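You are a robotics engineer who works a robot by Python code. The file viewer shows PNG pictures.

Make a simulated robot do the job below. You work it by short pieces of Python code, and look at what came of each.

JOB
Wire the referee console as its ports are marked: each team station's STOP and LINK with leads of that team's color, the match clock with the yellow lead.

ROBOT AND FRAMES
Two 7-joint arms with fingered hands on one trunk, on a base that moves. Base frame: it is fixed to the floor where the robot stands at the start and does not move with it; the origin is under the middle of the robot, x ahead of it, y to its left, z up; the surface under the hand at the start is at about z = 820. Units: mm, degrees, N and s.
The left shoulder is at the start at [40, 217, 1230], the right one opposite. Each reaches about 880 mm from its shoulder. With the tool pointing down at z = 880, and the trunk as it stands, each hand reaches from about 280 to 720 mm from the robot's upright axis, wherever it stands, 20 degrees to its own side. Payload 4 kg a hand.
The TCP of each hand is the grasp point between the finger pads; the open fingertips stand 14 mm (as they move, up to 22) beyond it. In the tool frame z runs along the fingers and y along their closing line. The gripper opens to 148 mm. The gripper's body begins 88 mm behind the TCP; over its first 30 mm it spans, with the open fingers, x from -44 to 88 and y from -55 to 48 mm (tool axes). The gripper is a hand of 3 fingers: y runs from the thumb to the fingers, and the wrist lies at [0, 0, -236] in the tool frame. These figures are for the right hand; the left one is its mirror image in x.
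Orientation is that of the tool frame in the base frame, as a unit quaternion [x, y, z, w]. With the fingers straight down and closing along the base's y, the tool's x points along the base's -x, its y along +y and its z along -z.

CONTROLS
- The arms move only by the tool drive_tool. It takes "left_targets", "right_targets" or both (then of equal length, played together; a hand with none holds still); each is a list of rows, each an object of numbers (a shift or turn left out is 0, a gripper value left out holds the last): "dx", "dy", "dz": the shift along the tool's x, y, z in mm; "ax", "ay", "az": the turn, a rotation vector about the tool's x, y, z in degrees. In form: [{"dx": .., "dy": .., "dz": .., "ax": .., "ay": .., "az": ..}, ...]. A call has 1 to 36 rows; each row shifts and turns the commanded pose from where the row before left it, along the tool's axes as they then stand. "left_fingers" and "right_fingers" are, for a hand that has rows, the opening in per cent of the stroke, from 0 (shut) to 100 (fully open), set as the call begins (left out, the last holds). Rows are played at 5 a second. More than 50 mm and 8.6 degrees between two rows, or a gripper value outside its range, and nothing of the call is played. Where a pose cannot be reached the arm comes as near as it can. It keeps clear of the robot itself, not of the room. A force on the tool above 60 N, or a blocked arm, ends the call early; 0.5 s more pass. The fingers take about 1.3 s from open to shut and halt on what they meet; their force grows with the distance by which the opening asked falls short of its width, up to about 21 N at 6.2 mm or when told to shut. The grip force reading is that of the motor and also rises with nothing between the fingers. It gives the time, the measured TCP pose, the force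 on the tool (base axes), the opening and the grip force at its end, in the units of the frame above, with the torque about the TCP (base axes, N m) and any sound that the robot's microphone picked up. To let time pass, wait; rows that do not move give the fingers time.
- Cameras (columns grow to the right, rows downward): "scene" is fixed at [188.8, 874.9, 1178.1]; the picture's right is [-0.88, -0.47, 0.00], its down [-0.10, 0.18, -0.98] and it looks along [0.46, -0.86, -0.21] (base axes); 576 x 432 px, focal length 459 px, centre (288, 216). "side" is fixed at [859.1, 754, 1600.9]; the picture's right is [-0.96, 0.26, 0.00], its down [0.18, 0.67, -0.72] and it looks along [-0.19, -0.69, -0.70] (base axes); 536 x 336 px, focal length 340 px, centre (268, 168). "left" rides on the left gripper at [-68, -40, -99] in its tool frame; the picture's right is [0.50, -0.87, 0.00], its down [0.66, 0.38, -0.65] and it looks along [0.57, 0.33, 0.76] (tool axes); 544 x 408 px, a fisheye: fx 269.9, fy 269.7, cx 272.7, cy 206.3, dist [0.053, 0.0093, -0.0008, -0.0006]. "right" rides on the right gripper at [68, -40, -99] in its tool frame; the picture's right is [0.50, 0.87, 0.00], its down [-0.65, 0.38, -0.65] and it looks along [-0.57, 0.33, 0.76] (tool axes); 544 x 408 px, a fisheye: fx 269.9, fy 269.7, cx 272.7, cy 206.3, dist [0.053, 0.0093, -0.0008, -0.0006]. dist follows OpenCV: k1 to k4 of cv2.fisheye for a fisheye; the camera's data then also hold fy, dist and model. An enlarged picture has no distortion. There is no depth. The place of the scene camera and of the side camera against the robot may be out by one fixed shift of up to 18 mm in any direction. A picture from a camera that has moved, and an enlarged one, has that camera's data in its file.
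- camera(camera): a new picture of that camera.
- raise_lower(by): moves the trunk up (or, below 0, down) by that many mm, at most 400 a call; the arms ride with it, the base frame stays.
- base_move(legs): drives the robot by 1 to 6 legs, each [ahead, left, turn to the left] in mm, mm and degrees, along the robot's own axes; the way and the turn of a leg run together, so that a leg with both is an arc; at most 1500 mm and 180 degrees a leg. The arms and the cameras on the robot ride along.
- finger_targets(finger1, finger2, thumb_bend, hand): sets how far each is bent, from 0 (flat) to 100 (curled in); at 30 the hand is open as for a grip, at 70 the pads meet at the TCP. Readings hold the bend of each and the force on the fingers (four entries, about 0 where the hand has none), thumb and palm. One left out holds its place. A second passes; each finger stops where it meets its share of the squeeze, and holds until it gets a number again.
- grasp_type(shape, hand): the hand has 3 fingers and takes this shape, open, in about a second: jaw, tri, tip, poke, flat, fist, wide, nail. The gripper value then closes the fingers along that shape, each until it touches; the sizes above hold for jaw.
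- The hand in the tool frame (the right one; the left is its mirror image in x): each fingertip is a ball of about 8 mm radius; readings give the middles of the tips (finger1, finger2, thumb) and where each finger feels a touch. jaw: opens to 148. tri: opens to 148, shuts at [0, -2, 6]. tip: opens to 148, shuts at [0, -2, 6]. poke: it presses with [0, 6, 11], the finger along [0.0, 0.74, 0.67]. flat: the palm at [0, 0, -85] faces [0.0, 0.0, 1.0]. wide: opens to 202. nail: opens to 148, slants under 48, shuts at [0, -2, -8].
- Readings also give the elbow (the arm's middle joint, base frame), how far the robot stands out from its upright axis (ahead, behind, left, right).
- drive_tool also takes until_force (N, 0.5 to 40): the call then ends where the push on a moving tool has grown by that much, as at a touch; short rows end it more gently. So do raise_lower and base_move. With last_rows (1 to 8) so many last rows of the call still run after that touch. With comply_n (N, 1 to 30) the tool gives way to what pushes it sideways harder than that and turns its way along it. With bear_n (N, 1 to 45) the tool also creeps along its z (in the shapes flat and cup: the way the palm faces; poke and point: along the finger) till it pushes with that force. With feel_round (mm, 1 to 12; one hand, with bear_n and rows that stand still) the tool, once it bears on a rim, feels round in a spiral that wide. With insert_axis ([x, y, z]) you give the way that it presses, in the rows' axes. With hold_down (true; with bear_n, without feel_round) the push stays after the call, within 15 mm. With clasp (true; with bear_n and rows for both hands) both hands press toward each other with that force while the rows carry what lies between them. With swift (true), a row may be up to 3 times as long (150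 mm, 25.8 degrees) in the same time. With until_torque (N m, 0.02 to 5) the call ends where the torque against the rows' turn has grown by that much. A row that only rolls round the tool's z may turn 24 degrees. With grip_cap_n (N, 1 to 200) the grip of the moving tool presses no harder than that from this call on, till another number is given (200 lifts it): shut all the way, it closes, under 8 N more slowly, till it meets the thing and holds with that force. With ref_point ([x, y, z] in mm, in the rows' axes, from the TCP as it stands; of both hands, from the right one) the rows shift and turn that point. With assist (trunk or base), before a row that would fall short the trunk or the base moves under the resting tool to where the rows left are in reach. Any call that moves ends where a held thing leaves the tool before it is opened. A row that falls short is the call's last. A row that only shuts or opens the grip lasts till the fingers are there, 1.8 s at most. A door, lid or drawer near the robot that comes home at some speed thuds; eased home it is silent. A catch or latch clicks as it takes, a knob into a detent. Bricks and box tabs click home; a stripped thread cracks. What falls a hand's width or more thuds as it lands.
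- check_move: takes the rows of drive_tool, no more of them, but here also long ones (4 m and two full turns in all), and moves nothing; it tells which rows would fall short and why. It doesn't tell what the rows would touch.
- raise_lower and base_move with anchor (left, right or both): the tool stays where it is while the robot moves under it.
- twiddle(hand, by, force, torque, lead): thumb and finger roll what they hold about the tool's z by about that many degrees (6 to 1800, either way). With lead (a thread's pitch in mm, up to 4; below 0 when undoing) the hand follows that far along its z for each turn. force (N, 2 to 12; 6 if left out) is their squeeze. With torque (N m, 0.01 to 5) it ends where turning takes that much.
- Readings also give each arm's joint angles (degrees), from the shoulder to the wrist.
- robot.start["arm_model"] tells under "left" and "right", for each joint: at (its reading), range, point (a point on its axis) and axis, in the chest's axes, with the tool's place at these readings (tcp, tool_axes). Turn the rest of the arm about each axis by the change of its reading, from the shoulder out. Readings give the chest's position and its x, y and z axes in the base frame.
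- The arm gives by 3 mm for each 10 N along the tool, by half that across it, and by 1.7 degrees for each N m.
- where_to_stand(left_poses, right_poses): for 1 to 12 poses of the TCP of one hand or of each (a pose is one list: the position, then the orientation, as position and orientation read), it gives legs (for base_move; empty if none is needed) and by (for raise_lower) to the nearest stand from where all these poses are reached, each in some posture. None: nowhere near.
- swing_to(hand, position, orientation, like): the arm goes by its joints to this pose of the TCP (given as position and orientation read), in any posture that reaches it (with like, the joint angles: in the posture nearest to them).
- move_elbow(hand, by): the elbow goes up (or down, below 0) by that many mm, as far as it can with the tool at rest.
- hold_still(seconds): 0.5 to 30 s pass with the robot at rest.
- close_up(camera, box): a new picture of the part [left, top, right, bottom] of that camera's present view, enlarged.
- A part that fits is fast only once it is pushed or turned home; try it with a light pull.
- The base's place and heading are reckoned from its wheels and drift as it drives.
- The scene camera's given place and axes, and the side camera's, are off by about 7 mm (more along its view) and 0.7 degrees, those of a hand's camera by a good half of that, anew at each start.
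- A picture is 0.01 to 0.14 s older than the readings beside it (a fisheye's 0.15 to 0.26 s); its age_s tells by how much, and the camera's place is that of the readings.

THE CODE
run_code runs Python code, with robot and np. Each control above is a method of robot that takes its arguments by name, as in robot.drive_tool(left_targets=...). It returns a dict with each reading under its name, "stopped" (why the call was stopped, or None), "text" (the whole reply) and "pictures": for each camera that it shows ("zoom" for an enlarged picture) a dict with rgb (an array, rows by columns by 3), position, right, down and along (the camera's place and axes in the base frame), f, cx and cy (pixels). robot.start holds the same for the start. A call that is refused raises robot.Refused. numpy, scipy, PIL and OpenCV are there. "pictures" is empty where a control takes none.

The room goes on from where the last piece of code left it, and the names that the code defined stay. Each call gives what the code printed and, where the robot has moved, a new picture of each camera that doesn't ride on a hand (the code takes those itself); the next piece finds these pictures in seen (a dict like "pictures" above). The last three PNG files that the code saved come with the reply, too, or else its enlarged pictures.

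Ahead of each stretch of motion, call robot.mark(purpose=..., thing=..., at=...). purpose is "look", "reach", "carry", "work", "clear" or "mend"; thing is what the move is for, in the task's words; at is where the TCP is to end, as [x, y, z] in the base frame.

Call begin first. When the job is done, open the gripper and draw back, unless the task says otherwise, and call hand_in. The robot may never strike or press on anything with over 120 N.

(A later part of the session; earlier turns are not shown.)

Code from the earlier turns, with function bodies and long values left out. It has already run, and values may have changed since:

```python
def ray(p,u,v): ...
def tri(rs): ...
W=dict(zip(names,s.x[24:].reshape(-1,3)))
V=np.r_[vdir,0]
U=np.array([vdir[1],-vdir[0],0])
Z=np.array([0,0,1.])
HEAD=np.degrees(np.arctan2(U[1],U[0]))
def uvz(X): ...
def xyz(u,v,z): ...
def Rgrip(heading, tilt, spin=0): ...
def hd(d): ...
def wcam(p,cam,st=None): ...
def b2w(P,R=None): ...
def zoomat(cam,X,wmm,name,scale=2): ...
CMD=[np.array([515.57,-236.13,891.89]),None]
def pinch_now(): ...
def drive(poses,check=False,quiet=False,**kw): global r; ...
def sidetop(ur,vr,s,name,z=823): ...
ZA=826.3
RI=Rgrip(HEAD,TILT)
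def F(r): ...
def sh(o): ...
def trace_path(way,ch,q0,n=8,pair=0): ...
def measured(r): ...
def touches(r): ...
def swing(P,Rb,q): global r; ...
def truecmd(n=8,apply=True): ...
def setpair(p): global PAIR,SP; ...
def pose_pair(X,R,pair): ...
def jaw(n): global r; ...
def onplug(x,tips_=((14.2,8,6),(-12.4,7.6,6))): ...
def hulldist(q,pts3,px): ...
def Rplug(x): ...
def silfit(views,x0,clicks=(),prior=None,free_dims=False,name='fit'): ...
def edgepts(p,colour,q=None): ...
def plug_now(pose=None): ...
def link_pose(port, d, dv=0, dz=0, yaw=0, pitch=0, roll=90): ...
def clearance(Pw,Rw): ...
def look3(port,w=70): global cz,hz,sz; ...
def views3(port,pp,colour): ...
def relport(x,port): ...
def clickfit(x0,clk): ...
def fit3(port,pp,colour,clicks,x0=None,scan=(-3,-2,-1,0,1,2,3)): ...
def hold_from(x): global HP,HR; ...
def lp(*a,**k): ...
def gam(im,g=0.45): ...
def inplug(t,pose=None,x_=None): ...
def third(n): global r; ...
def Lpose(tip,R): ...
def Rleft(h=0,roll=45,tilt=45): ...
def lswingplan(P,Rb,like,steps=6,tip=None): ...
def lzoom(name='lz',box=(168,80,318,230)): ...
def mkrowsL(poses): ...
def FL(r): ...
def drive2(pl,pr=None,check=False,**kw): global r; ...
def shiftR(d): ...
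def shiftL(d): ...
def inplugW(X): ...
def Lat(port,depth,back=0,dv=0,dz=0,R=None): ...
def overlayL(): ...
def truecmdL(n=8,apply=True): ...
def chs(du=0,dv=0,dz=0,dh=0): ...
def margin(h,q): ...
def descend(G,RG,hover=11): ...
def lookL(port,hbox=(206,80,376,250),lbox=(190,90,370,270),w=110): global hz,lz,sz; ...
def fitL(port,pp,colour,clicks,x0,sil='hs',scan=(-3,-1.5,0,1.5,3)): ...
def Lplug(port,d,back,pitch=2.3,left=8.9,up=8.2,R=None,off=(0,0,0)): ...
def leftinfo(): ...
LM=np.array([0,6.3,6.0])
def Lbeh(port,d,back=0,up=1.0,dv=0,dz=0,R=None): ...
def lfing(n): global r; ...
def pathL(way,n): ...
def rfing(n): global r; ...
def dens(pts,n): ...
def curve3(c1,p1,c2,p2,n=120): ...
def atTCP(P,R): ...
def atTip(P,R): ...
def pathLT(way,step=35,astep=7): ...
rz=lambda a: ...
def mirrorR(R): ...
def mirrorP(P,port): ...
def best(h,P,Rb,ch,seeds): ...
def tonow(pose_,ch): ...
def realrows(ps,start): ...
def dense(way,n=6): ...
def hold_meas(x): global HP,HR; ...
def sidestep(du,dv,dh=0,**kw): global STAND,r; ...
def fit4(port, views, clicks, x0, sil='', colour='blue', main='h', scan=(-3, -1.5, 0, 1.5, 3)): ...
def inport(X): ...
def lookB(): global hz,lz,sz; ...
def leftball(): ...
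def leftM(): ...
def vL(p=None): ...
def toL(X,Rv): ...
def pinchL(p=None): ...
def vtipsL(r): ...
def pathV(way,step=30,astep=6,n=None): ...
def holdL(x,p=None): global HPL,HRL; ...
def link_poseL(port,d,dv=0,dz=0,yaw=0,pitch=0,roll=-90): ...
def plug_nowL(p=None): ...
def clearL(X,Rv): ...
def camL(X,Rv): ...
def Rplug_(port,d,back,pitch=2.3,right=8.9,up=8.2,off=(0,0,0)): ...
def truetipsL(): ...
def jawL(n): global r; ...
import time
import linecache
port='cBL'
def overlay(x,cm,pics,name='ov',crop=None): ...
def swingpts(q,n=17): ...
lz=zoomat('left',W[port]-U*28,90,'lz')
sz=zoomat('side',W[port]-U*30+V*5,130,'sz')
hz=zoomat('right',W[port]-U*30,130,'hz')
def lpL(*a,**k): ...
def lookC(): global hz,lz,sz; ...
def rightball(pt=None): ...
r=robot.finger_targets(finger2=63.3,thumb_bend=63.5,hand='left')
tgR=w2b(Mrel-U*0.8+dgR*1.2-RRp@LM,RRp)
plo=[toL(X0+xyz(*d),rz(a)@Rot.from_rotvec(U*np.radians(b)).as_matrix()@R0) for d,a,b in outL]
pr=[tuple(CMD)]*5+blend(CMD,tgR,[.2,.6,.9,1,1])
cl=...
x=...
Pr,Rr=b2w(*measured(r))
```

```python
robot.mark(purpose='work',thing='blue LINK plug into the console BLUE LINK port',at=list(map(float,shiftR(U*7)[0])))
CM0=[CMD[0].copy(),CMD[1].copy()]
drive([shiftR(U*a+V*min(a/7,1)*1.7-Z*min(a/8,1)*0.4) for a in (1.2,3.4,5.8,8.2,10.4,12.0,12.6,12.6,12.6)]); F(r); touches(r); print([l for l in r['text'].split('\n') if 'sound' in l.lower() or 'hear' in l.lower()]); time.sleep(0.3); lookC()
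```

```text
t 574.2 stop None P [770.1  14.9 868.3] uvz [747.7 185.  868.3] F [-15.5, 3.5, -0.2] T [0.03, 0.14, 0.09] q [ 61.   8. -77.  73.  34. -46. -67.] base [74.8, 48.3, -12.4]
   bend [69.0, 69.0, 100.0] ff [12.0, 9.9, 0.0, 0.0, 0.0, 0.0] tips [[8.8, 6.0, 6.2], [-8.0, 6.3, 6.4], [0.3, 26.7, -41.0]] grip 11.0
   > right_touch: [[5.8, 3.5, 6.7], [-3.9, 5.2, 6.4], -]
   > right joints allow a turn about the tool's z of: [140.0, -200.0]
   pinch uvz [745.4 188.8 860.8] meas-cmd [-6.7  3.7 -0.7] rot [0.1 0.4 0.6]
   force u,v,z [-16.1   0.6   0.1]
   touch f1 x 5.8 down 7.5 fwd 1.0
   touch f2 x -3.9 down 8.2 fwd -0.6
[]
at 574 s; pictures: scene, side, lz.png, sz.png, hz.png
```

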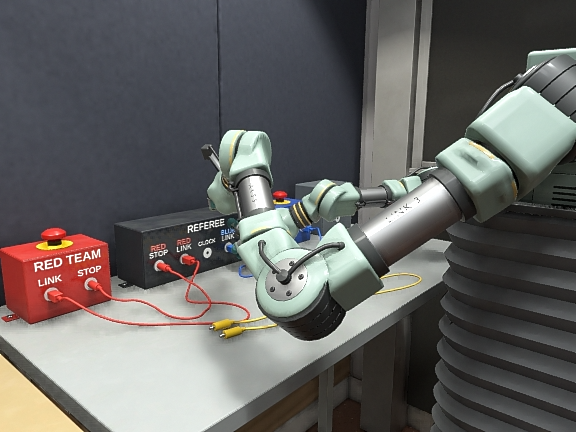

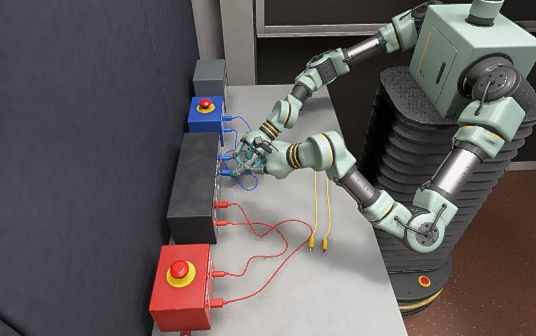

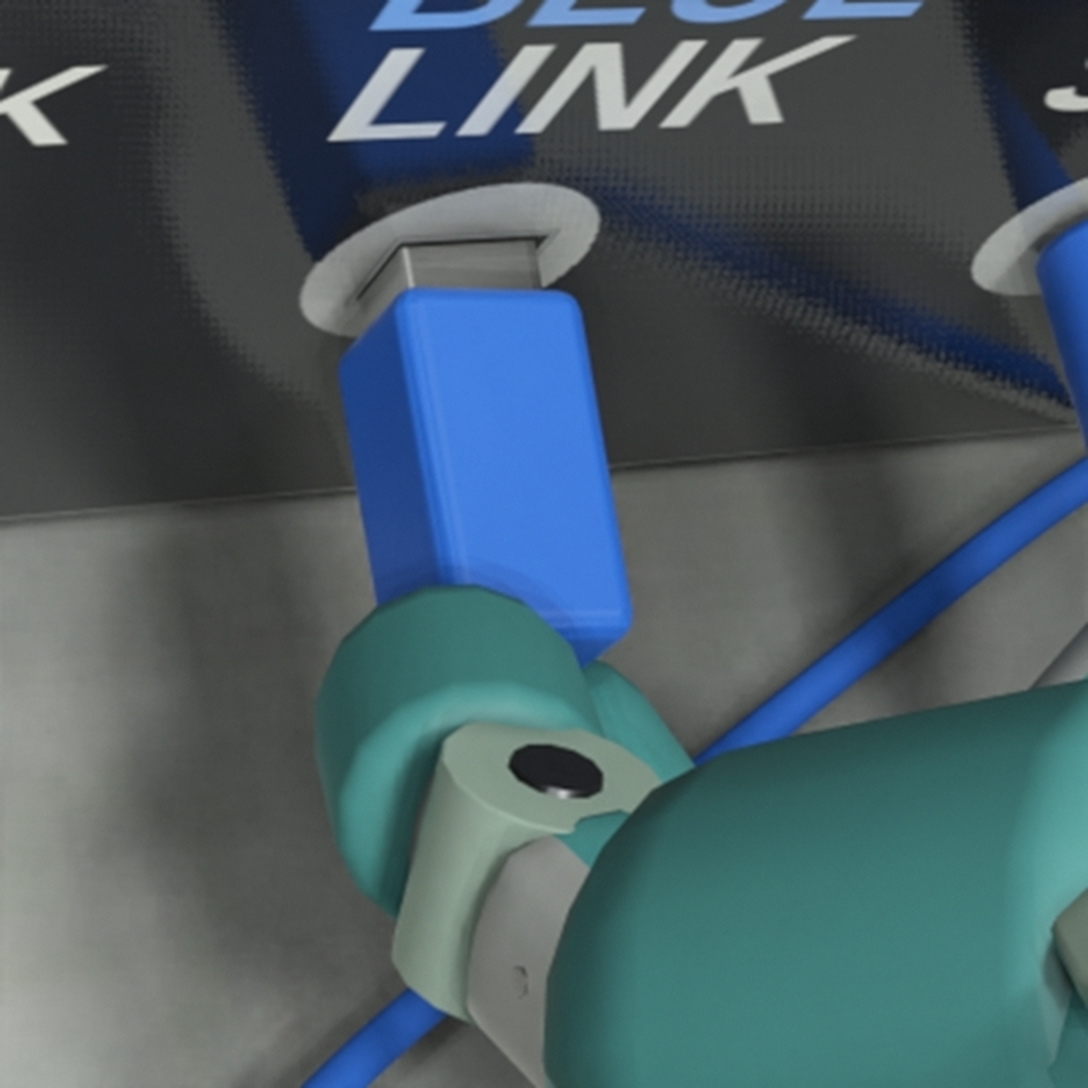

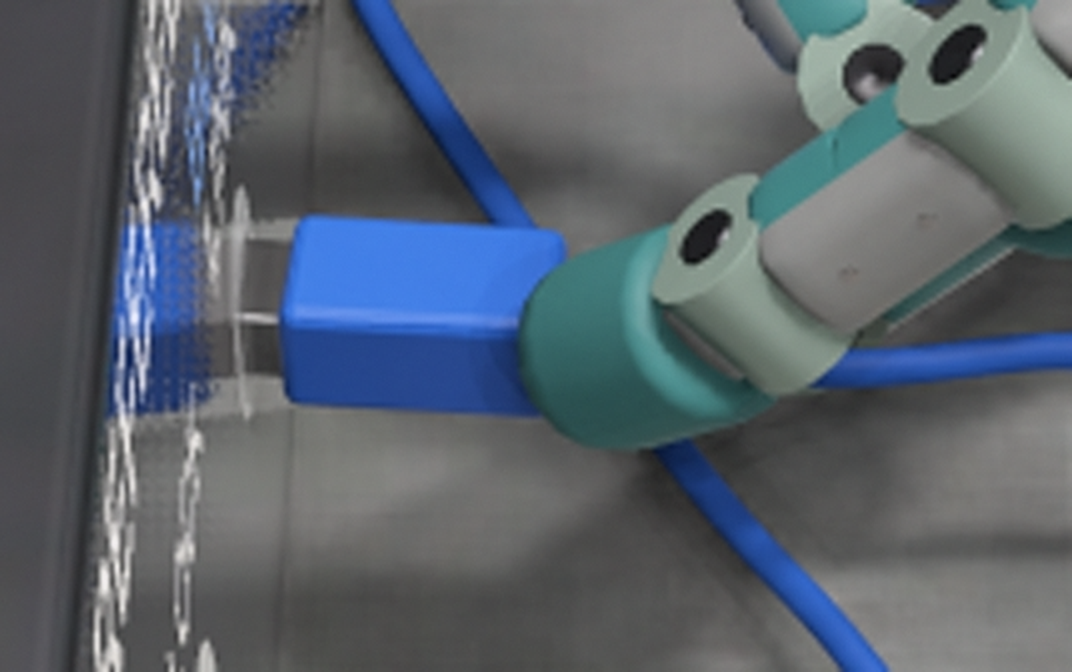

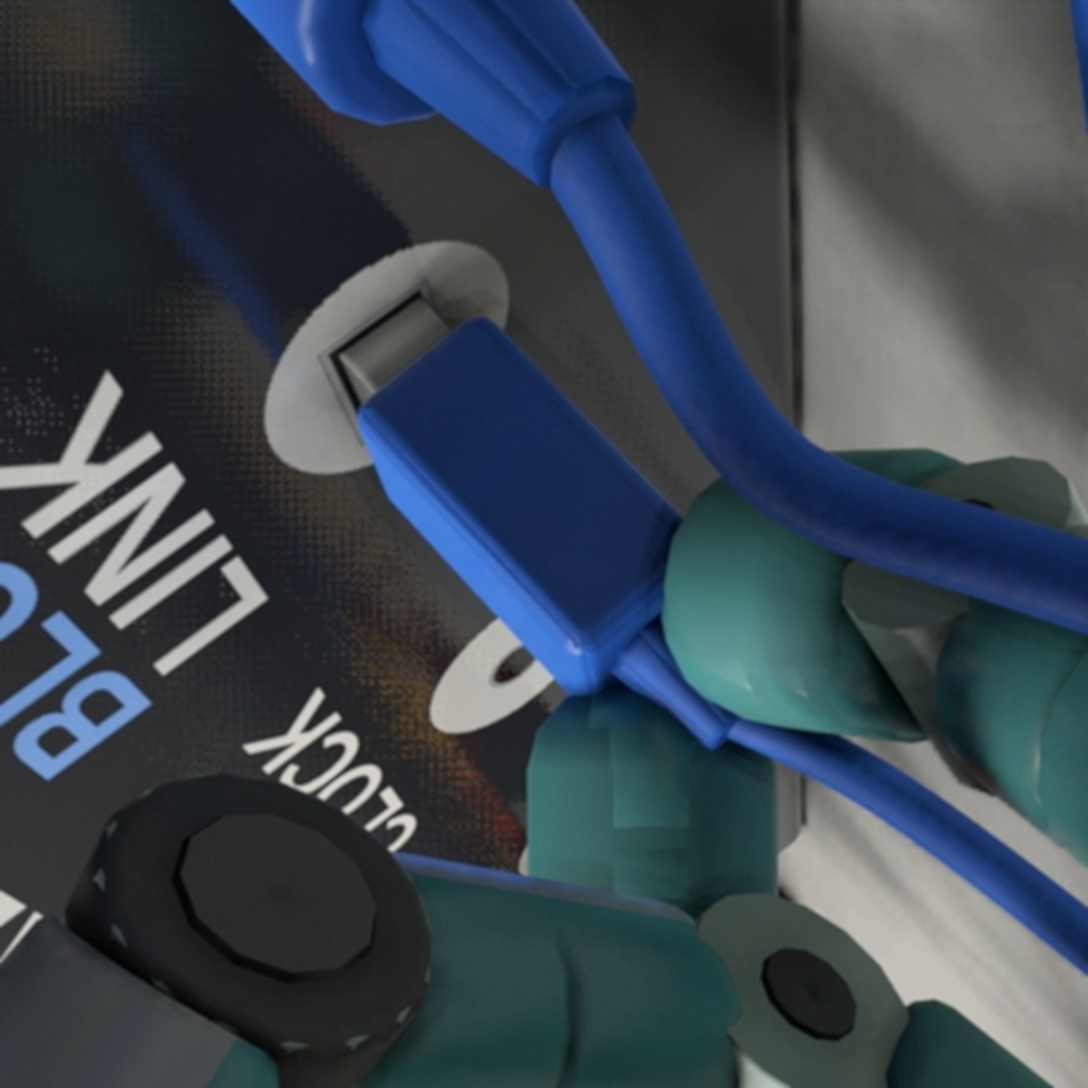

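```python
cl=[('l',(14,-4,6),(412,290)),('s',(14,-4,6),(280,319)),('h',(14,-4,-6),(381,390)),('h',(14,4,-6),(452,331)),('h',(-23,0,0),(722,735))]
x,cm=fit4(port,{'l':(lz,'left',(450,259)),'s':(sz,'side',(244,301)),'h':(hz,'right',(387,357))},cl,x+np.array([1.5,1,0,-4,0,0]),sil='lsh',main='h',scan=(-1.5,0,1.5))
Mrel=xyz(*x[:3])+Rplug(x)@np.array([-22.3,0,0]); print('relief pt - port',uvz(Mrel-W[port])); truecmd(apply=False)
print(r['text'][-900:])
```

```text
left port residual [-1.2 -0.3 -0.4]
   side port residual [ 0.1  0.8 -0.8]
   right port residual [-0.4  0.4  0.9]
[(-1.5, 2.6), (0, 2.0), (1.5, 1.8)]
clicks only clickfit [767.1 185.6 864.   -7.1  -1.1 -90. ] 0.58
   tip - port uvz [ 7.5 -1.3 -0.2]
centre [767.1 185.7 863.9] head -5.3 pitch -2.3 roll -90.3 sd [0.  0.  0.  0.2 0.2 0.3] n [174, 131, 133] rms 0.49 
   tip - port uvz [ 7.6 -0.3  0.2]
   misses [0.6, 0.2, 0.6, 0.1, 1.0]
relief pt - port [-40.9   4.1  -1.8]
   true cmd - CMD [-0.1  0.1  0.5] sd 0.25
.7, 955.9]
right_position: [770.1, 14.9, 868.3]
right_orientation: [-0.421, 0.758, -0.052, 0.495]
right_ft_force: [-15.5, 3.5, -0.2]
right_mean force: [-15.51, 4.18, 0.1]
right_torque: [0.03, 0.14, 0.09]
right_width: 37.3
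right_grasp_force: 11.0
right_shape: fingers
right_bend: [69.0, 69.0, 100.0]
right_finger forces: [12.0, 9.9, 0.0, 0.0, 0.0, 0.0]
right_fingertips: [[8.8, 6.0, 6.2], [-8.0, 6.3, 6.4], [0.3, 26.7, -41.0]]
right_touch: [[5.8, 3.5, 6.7], [-3.9, 5.2, 6.4], -]
right_joint angles: [61.2, 7.5, -77.0, 73.0, 33.6, -45.6, -67.1]
right_elbow: [382.1, -261.2, 1004.2]
right joints allow a turn about the tool's z of: [140.0, -200.0]
trunk travel left (down, up): [-349.0, 157.0]
robot x, y, heading: [74.8, 48.3, -12.4]
stands out: [697.0, 276.0, 500.0, 306.0]
chest position: [78.2, 48.2, 1177.2]
chest axes: [[0.9767, -0.2145, -0.0021], [0.2145, 0.9767, -0.0013], [0.0023, 0.0009, 1.0]]
at 574 s; pictures: scene, side
```

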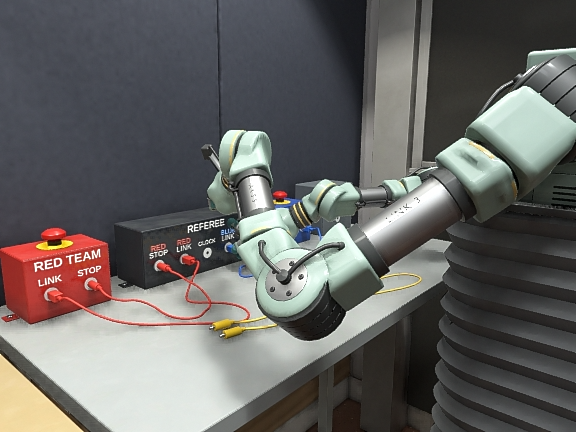

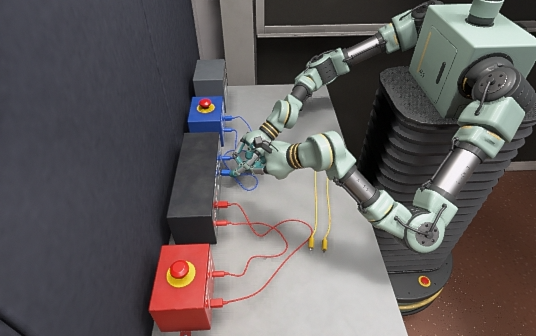

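```python
drive([shiftR(xyz(*d)) for d in ((-0.3,-1.2,0.4),(-0.3,-2.6,0.9),(0,-3.7,1.3),(0.6,-4.1,1.4),(1.2,-4.2,1.4),(1.4,-4.2,1.4),(1.4,-4.2,1.4),(1.4,-4.2,1.4))]); F(r); touches(r); time.sleep(0.3); lookC()
```

```text
t 576.1 stop None P [771.5  12.  870.3] uvz [749.7 182.5 870.3] F [-10.9, 4.7, 0.6] T [-0.01, 0.07, 0.1] q [ 61.   8. -77.  73.  34. -45. -67.] base [74.9, 48.2, -12.4]
   bend [69.0, 69.0, 100.0] ff [9.1, 9.9, 0.0, 0.1, 0.0, 0.0] tips [[8.9, 5.6, 6.6], [-8.3, 4.3, 6.1], [0.3, 26.7, -41.0]] grip 9.4
   > right_touch: [[4.9, 3.4, 7.0], [-3.6, 4.0, 7.6], -]
   > right joints allow a turn about the tool's z of: [140.0, -200.0]
   > heard: snap
   pinch uvz [749.3 185.5 862.6] meas-cmd [-4.1  4.1 -0.2] rot [0.1 0.2 0.4]
   force u,v,z [-11.5   1.4  -0.2]
   touch f1 x 4.9 down 7.7 fwd 1.2
   touch f2 x -3.6 down 8.5 fwd 1.1
at 576 s; pictures: scene, side, lz.png, sz.png, hz.png
```

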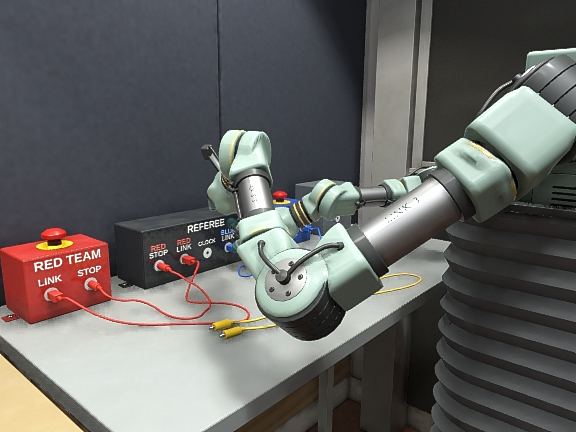

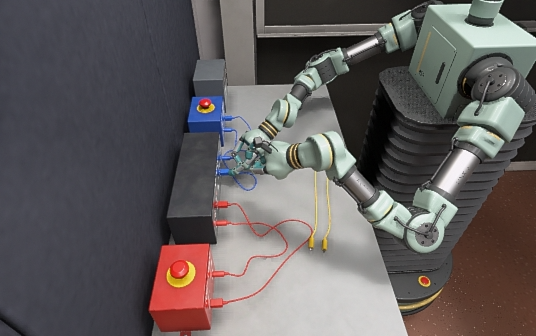

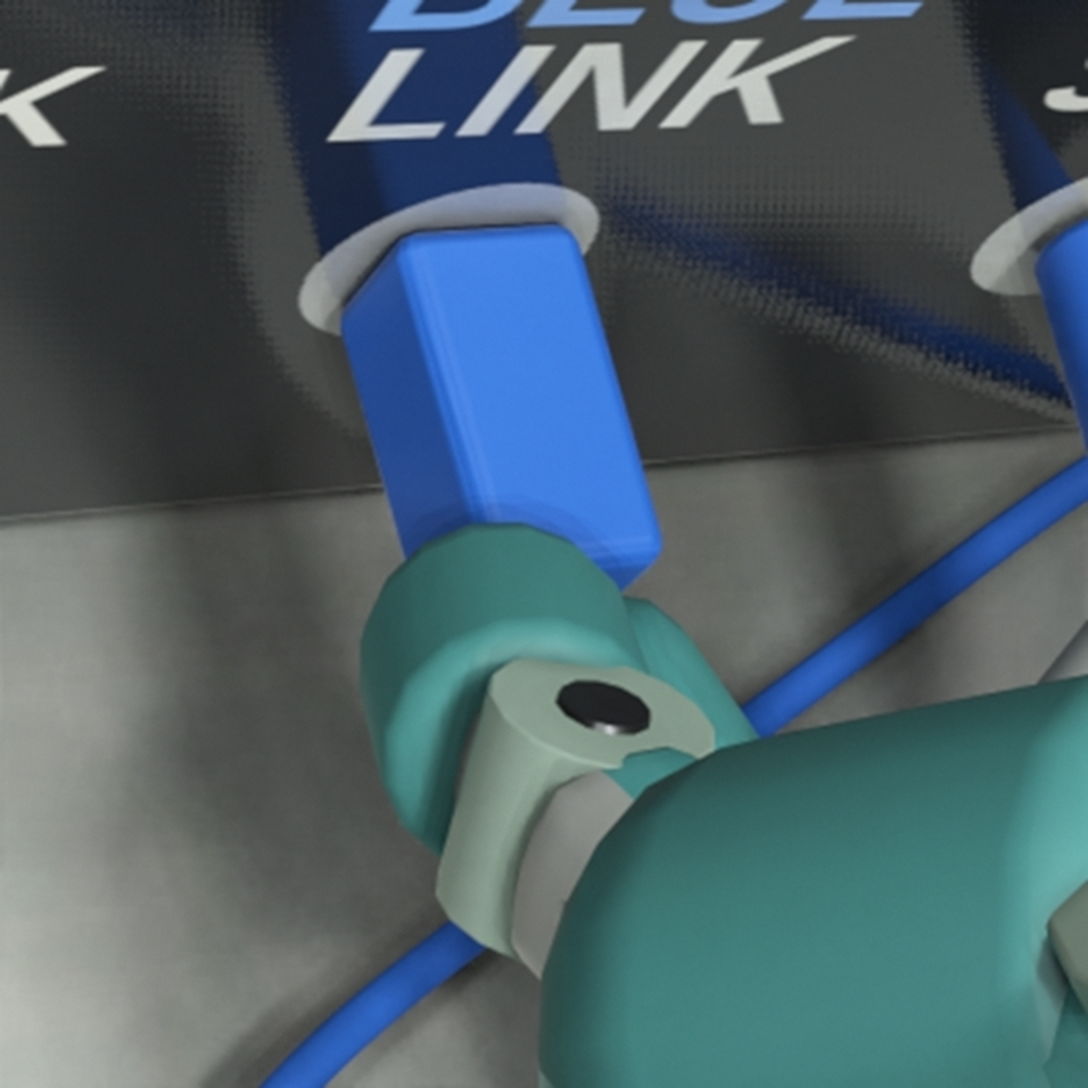

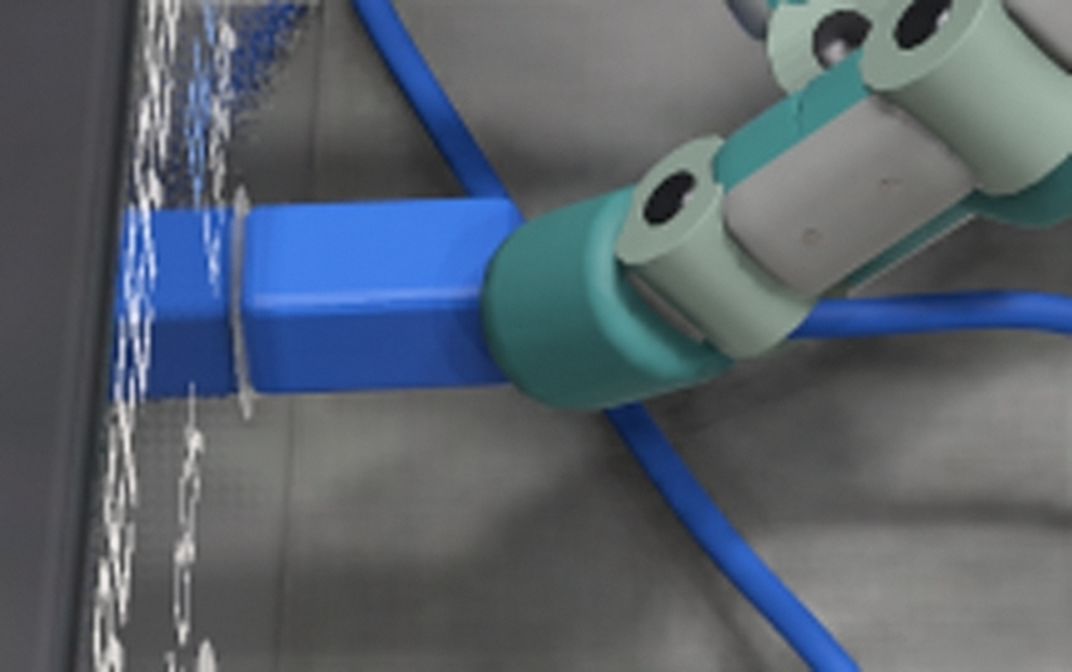

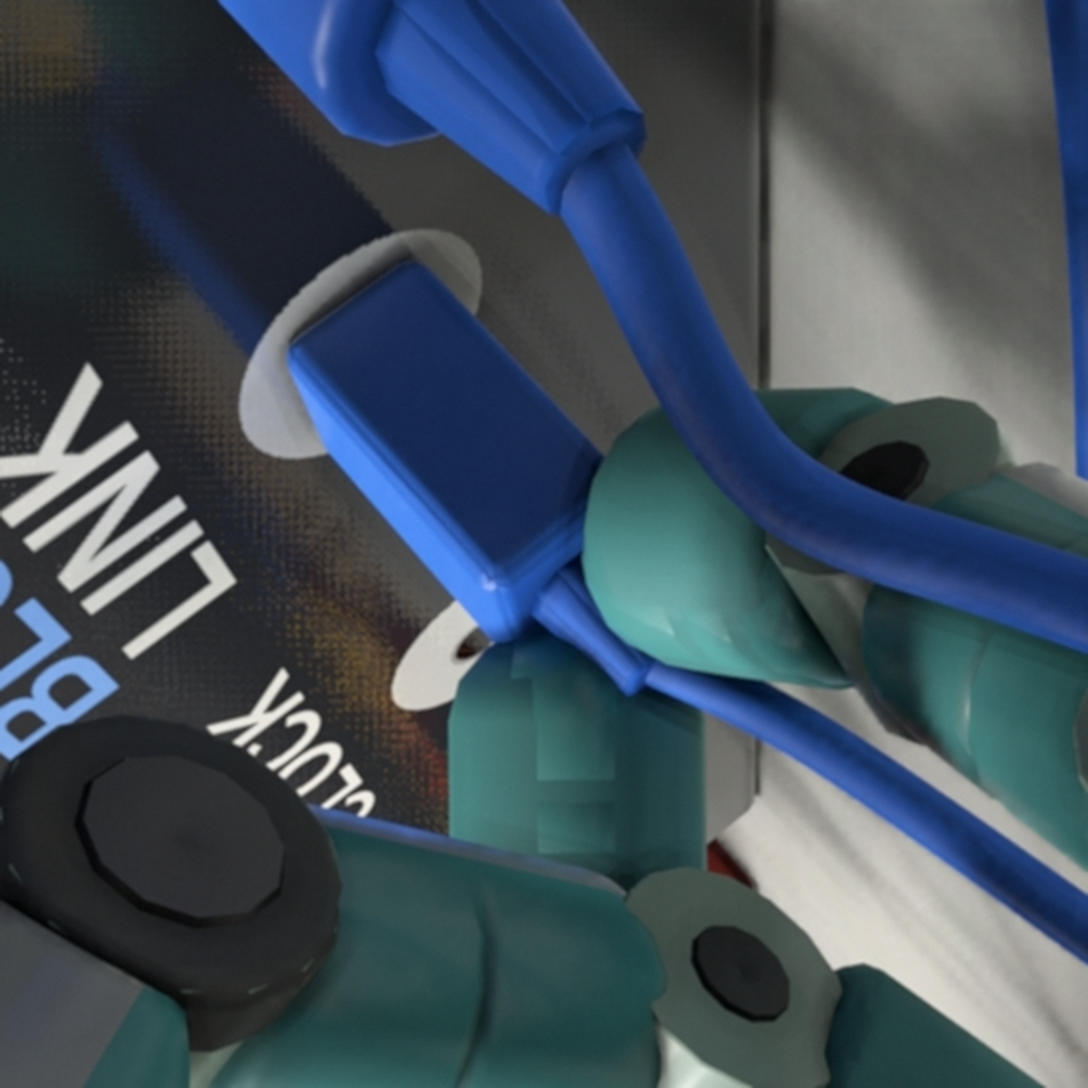

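```python
robot.mark(purpose='work',thing='light pull on the blue LINK plug in the console',at=list(map(float,shiftR(-U*10.5)[0])))
drive([shiftR(xyz(-10.6,2.9,-0.6)*k) for k in (0.25,0.55,0.82,1,1,1)]); F(r); touches(r); time.sleep(0.3)
sz=zoomat('side',W[port]-U*30+V*5,110,'sz'); lz=zoomat('left',W[port]-U*24,80,'lz')
```

```text
t 577.4 stop None P [767.5  10.9 869.1] uvz [746.  180.5 869.1] F [2.7, 0.7, 1.2] T [0.01, -0.03, 0.0] q [ 60.   8. -76.  75.  32. -47. -66.] base [75.1, 48.2, -12.4]
   bend [69.0, 68.0, 100.0] ff [7.0, 9.0, 0.0, 0.0, 0.0, 0.1] tips [[8.3, 4.3, 6.7], [-9.1, 3.3, 7.4], [0.3, 28.4, -42.5]] grip 8.1
   > right_touch: [[2.2, 3.2, 6.9], [-4.1, 2.4, 7.6], -]
   > right joints allow a turn about the tool's z of: [130.0, -200.0]
   pinch uvz [744.6 183.8 861.7] meas-cmd [ 0.5 -1.7 -0.5] rot [-0.2 -0.1 -0. ]
   force u,v,z [1.9 0.7 1.3]
   touch f1 x 2.2 down 7.5 fwd 1.3
   touch f2 x -4.1 down 7.6 fwd 2.4
at 577 s; pictures: scene, side, sz.png, lz.png
```

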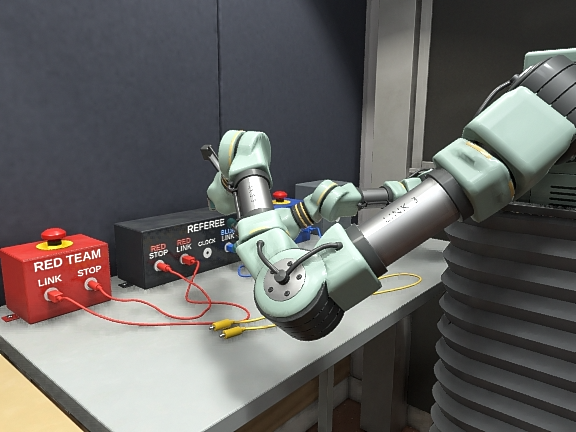

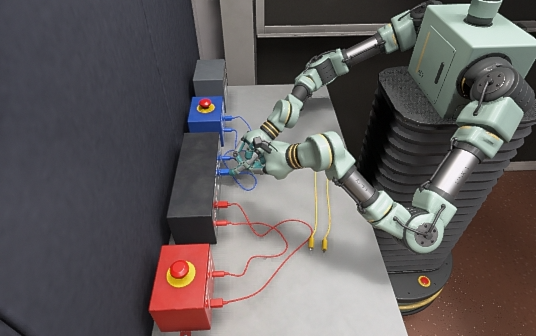

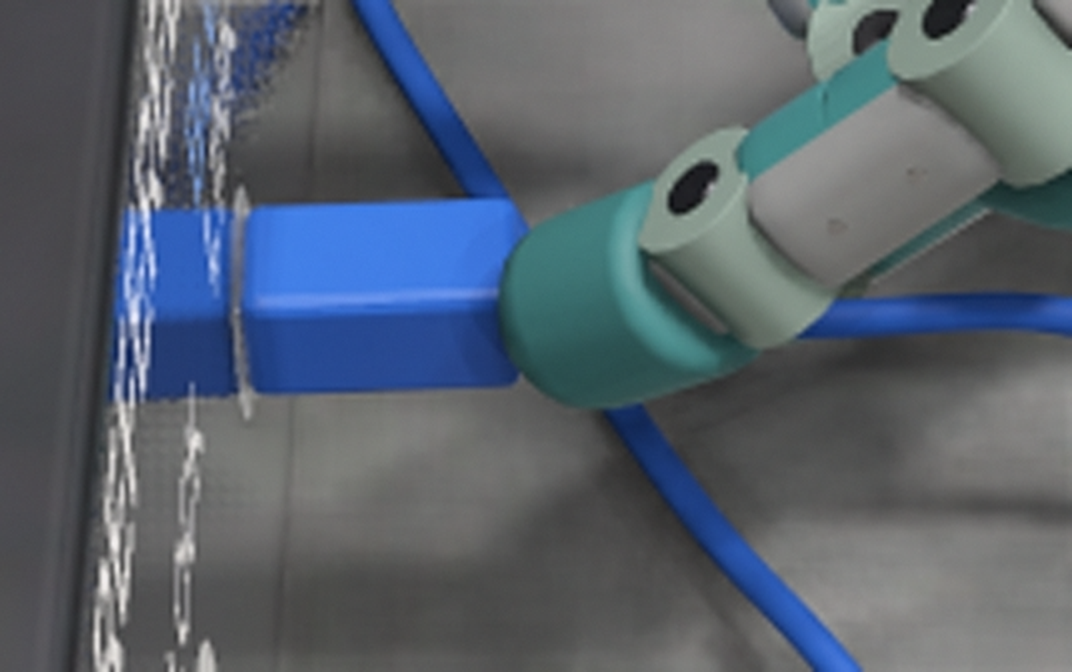

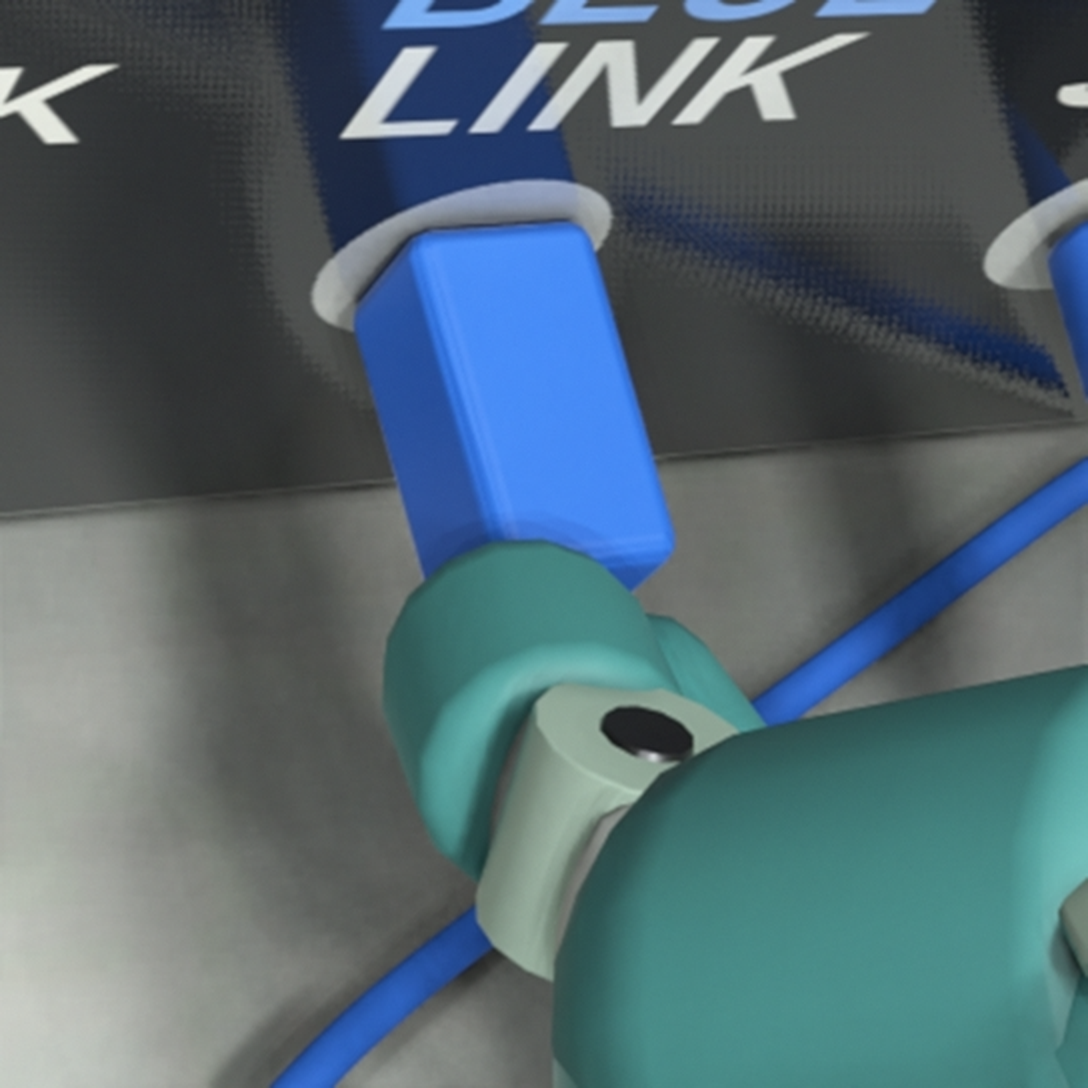

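```python
robot.mark(purpose='clear',thing='blue LINK plug in the console',at=list(map(float,shiftR(xyz(-60,-20,90))[0])))
rfing(63)
CY=xyz(520,425,827); s2=zoomat('side',CY,130,'s2'); c2=zoomat('scene',CY,130,'c2')
tv=sidetop((380,800),(-100,560),1.7,'tv')
```

```text
t 578.7 [63.0, 63.0, 100.0] [[18.8, 10.6, 6.4], [-17.9, 10.4, 5.4]] ff [0.0, 0.0, 0.1, 0.0, 0.0, 0.0]
   force u,v,z [0.7 0.3 0.3]
at 579 s; pictures: scene, side, s2.png, c2.png, tv.png
```

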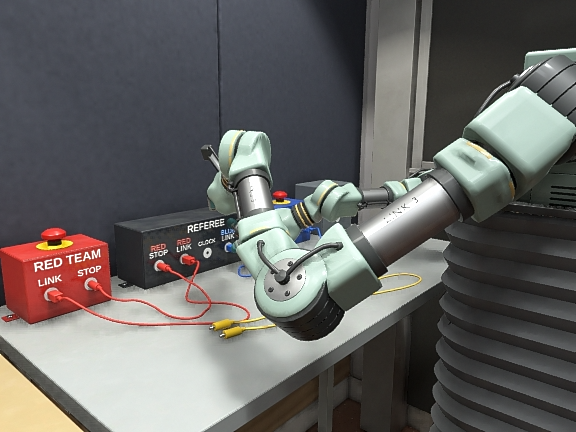

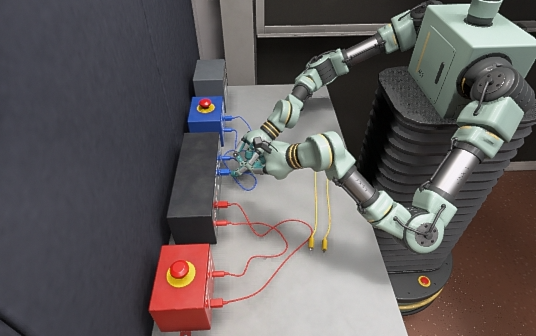

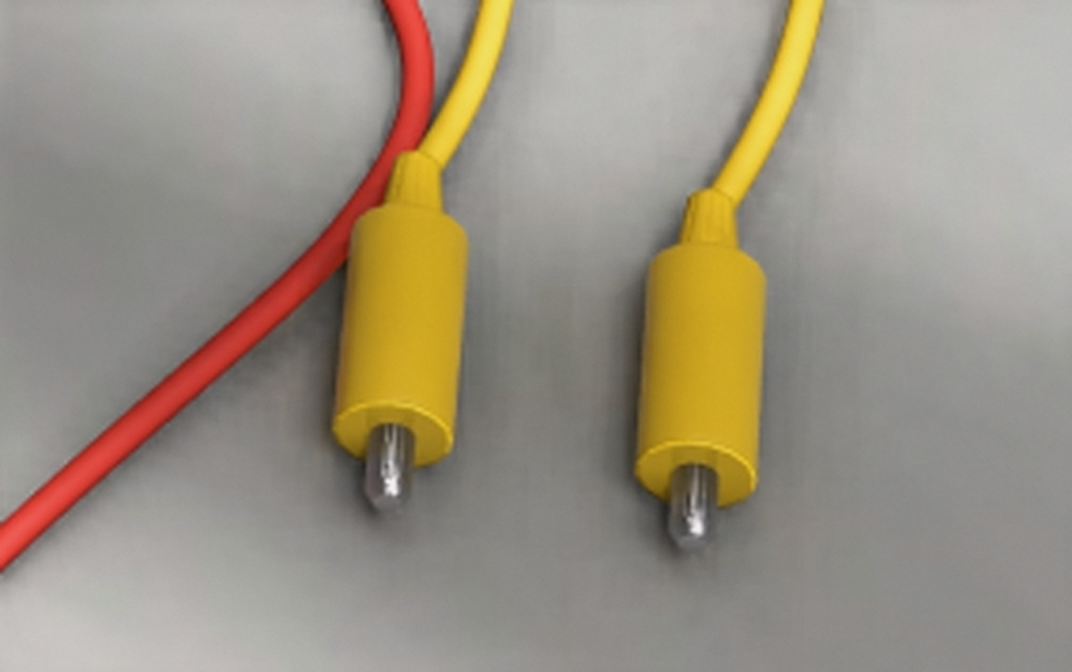

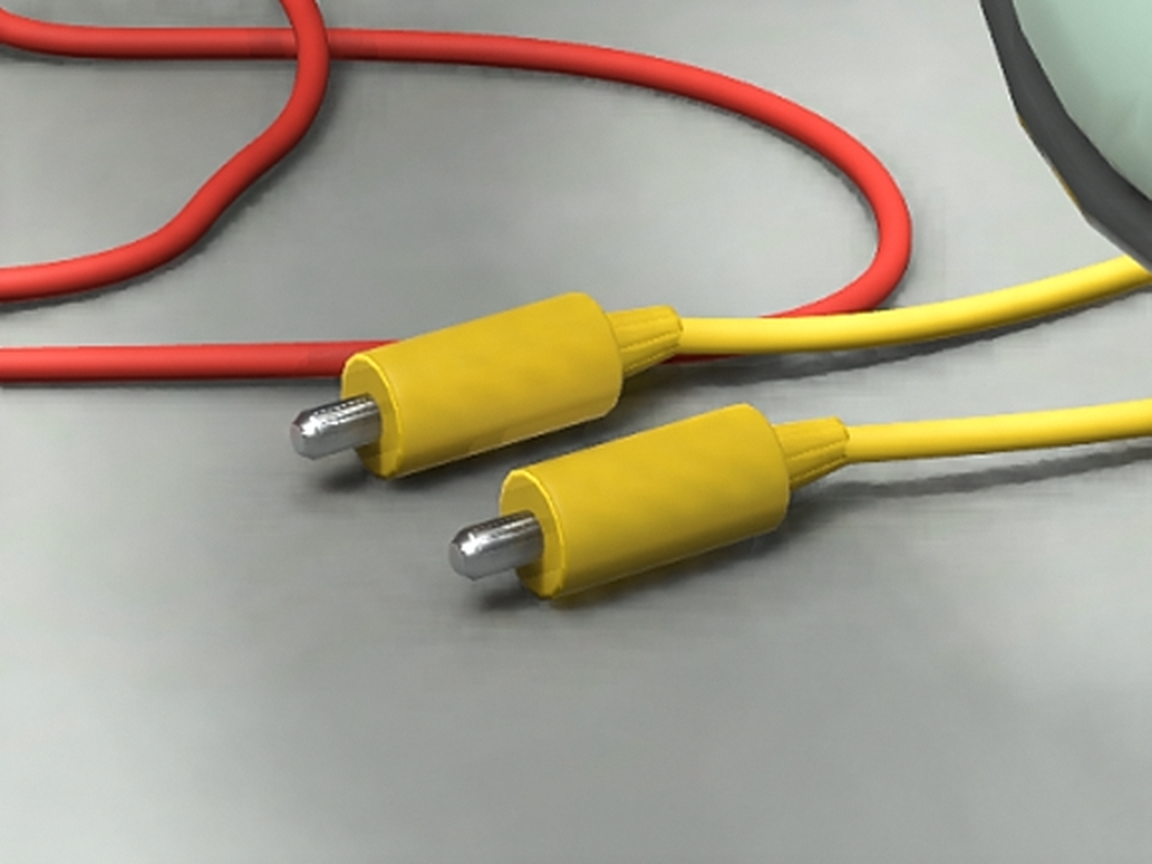

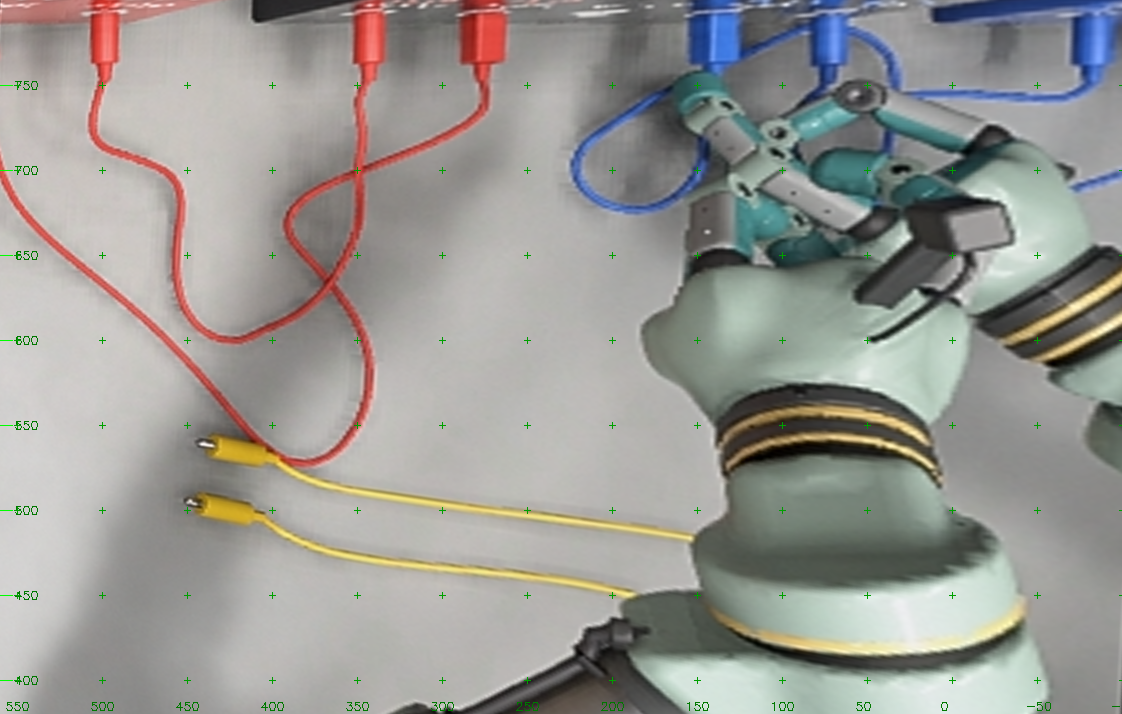

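```python
qs,qc=wcam(s2,'side'),wcam(c2,'scene')
YP={}
for nm,ts,tc,rs,rc in (('Y1',(385,503),(299,440),(418,163),(677,327)),('Y2',(689,541),(457,559),(714,202),(844,439))):
    T,e=tri([ray(qs,*ts),ray(qc,*tc)]); Rr,e2=tri([ray(qs,*rs),ray(qc,*rc)]); a=(T-Rr)/np.linalg.norm(T-Rr); YP[nm]=(T,a)
    print(nm,'tip',uvz(T),np.round(e,2),'rear',uvz(Rr),np.round(e2,2),'head',round(hd(a)-HEAD,1),'len',np.linalg.norm(T-Rr).round(1))
tv=sidetop((480,580),(350,470),8,'tv',z=822)
ks=sorted([k for k in linecache.cache if k.startswith('code')],key=lambda k:int(k[4:]))
hits=[k for k in ks if 'descend(' in ''.join(linecache.cache[k][2]) and int(k[4:])<395]; print(hits)
i0=ks.index(hits[-1]) if hits else 0
print('ZA',ZA,'RI',np.round([uvz(RI[:,i]) for i in range(3)],2))
hits2=[k for k in ks if 'enter(' in ''.join(linecache.cache[k][2]) and int(k[4:])<395]; print(hits2)
```

```text
Y1 tip [540.7 446.5 827.2] [0. 0.] rear [530.4 400.7 827.7] [0.1 0.1] head 77.4 len 47.0
Y2 tip [506.7 453.5 827.2] [0.1 0.1] rear [496.1 407.9 827.7] [0.1 0.1] head 76.9 len 46.7
['code186', 'code212', 'code299', 'code303']
ZA 826.3 RI [[ 0.  -1.   0. ]
 [-0.8 -0.  -0.6]
 [ 0.6  0.  -0.8]]
['code69', 'code287', 'code288', 'code290', 'code306']
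at 579 s; pictures: tv.png
```

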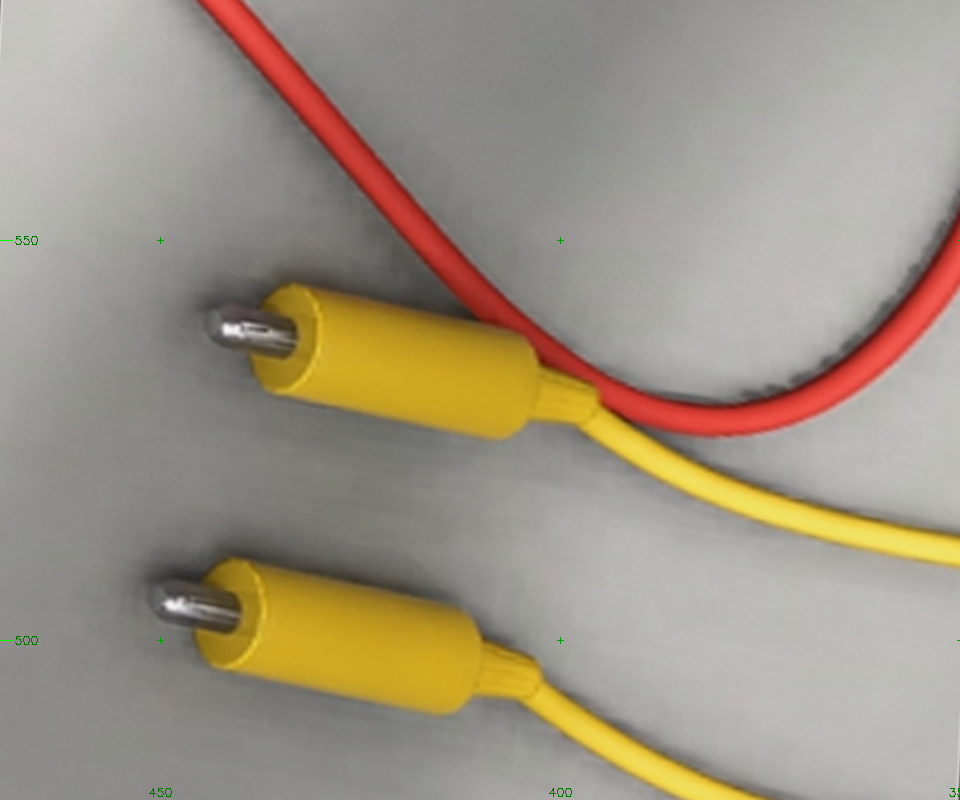

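```python
G1=YP['Y1'][0]-YP['Y1'][1]*45; G2=YP['Y2'][0]-YP['Y2'][1]*45; G1[2]=G2[2]=829.5
RG1=Rgrip(HEAD+77.4,33); RG2=Rgrip(HEAD+76.9,33); RY=Rgrip(HEAD,33)
q0=np.array(r['right_joint angles']); X0,R0=pinch_now(); print(uvz(X0),q0)
for dv,dz,du in [(0,0,0),(60,0,0),(120,0,0),(120,60,0),(160,0,0),(160,60,0),(200,60,0),(160,100,0)]:
    ch=chs(du,dv,dz,0); off=xyz(du,dv,dz)
    w1=[(X0+off*0,R0),(xyz(640,200,960)+off,Rgrip(HEAD+45,40)),(G1+Z*40,RG1),(G1,RG1)]
    a=trace_path(w1[1:],ch,q0,5)
    b=trace_path([(G1,RG1),(xyz(590,330,900),Rgrip(HEAD+45,33)),(xyz(590,-150,910),Rgrip(HEAD+5,33)),(W['kI']-U*60,RY),(W['kI']-U*30,RY)],ch,a[2][-1],5)
    c=trace_path([(W['kI']-U*60+Z*40,RY),(xyz(600,50,950),Rgrip(HEAD+40,33)),(G2+Z*40,RG2),(G2,RG2),(xyz(620,330,900),Rgrip(HEAD+30,33)),(W['cC']-U*60,RY),(W['cC']-U*30,RY)],ch,b[2][-1],5)
    print((dv,dz),'\n  Y1',a[0],a[1],a[2][-1],a[3],'\n  kI',b[0],b[1],b[2][-1],b[3],'\n  Y2/cC',c[0],c[1],c[2][3],c[2][-1],c[3])
```

```text
[743.7 185.4 862.2] [ 60.4   8.3 -76.3  75.2  32.1 -47.4 -65.7]
(0, 0) 
  Y1 2 23.8 [  73  -21  -95   54   90  -57 -162] [ 408.    5. 1044.] 
  kI 2 24.3 [  65   43  -65   76   75  -75 -126] [ 375. -381. 1070.] 
  Y2/cC 2 31.6 [  73  -21  -97   61   85  -58 -152] [ 79 -21 -94  31  74 -70 -96] [ 426.    6. 1098.]
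(60, 0) 
  Y1 11 0.1 [  71  -12  -91   69   85  -63 -157] [ 438.   11. 1065.] 
  kI 13 0.3 [  64   46  -62   70   78  -72 -137] [ 360. -338. 1073.] 
  Y2/cC 4 0.3 [  70  -12  -91   76   80  -66 -148] [  79  -19  -89   31   74  -75 -100] [ 435.   52. 1112.]
(120, 0) 
  Y1 19 0.2 [  72   -2  -93   82   84  -62 -153] [ 453.    8. 1067.] 
  kI 22 0.3 [  66   49  -62   61   84  -67 -150] [ 353. -290. 1083.] 
  Y2/cC 18 0.3 [  71   -2  -92   89   79  -66 -144] [ 75  -5 -82  52  68 -84 -93] [ 456.   31. 1091.]
(120, 60) 
  Y1 15 0.3 [  72   -4 -103   76   82  -49 -157] [ 448.   19. 1117.] 
  kI 17 0.3 [  65   47  -72   55   85  -55 -155] [ 358. -279. 1130.] 
  Y2/cC 15 0.3 [  67   -3  -98   83   74  -57 -148] [ 69  -8 -81  44  60 -76 -98] [ 442.   47. 1117.]
(160, 0) 
  Y1 19 0.2 [  72    5  -92   89   84  -62 -153] [ 455.    8. 1066.] 
  kI 12 0.3 [  65   48  -59   54   87  -67 -160] [ 353. -249. 1083.] 
  Y2/cC 24 0.3 [  71    4  -93   95   78  -66 -143] [ 73   1 -78  60  67 -88 -93] [ 458.   28. 1078.]
(160, 60) 
  Y1 17 0.3 [  73    2 -105   83   80  -47 -155] [ 455.   21. 1127.] 
  kI 5 0.3 [  64   46  -67   46   90  -55 -167] [ 360. -236. 1128.] 
  Y2/cC 22 0.3 [  69    3 -100   90   73  -55 -146] [ 68  -1 -80  54  61 -79 -96] [ 447.   40. 1108.]
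(200, 60) 
  Y1 18 0.2 [  77    8 -110   89   79  -42 -154] [ 460.   27. 1145.] 
  kI 2 15.1 [  61   46  -58   43   86  -57 -170] [ 357. -204. 1138.] 
  Y2/cC 14 0.3 [  71    9 -103   96   71  -52 -145] [ 67   6 -77  61  60 -81 -97] [ 445.   41. 1099.]
(160, 100) 
  Y1 15 0.2 [  74    0 -113   78   79  -37 -157] [ 453.   37. 1163.] 
  kI 2 4.6 [  62   43  -70   42   90  -48 -170] [ 364. -223. 1152.] 
  Y2/cC 20 0.3 [  68    1 -106   85   69  -47 -148] [  65   -3  -81   47   56  -72 -100] [ 438.   54. 1130.]
at 579 s; pictures: none, as the robot has not moved
```

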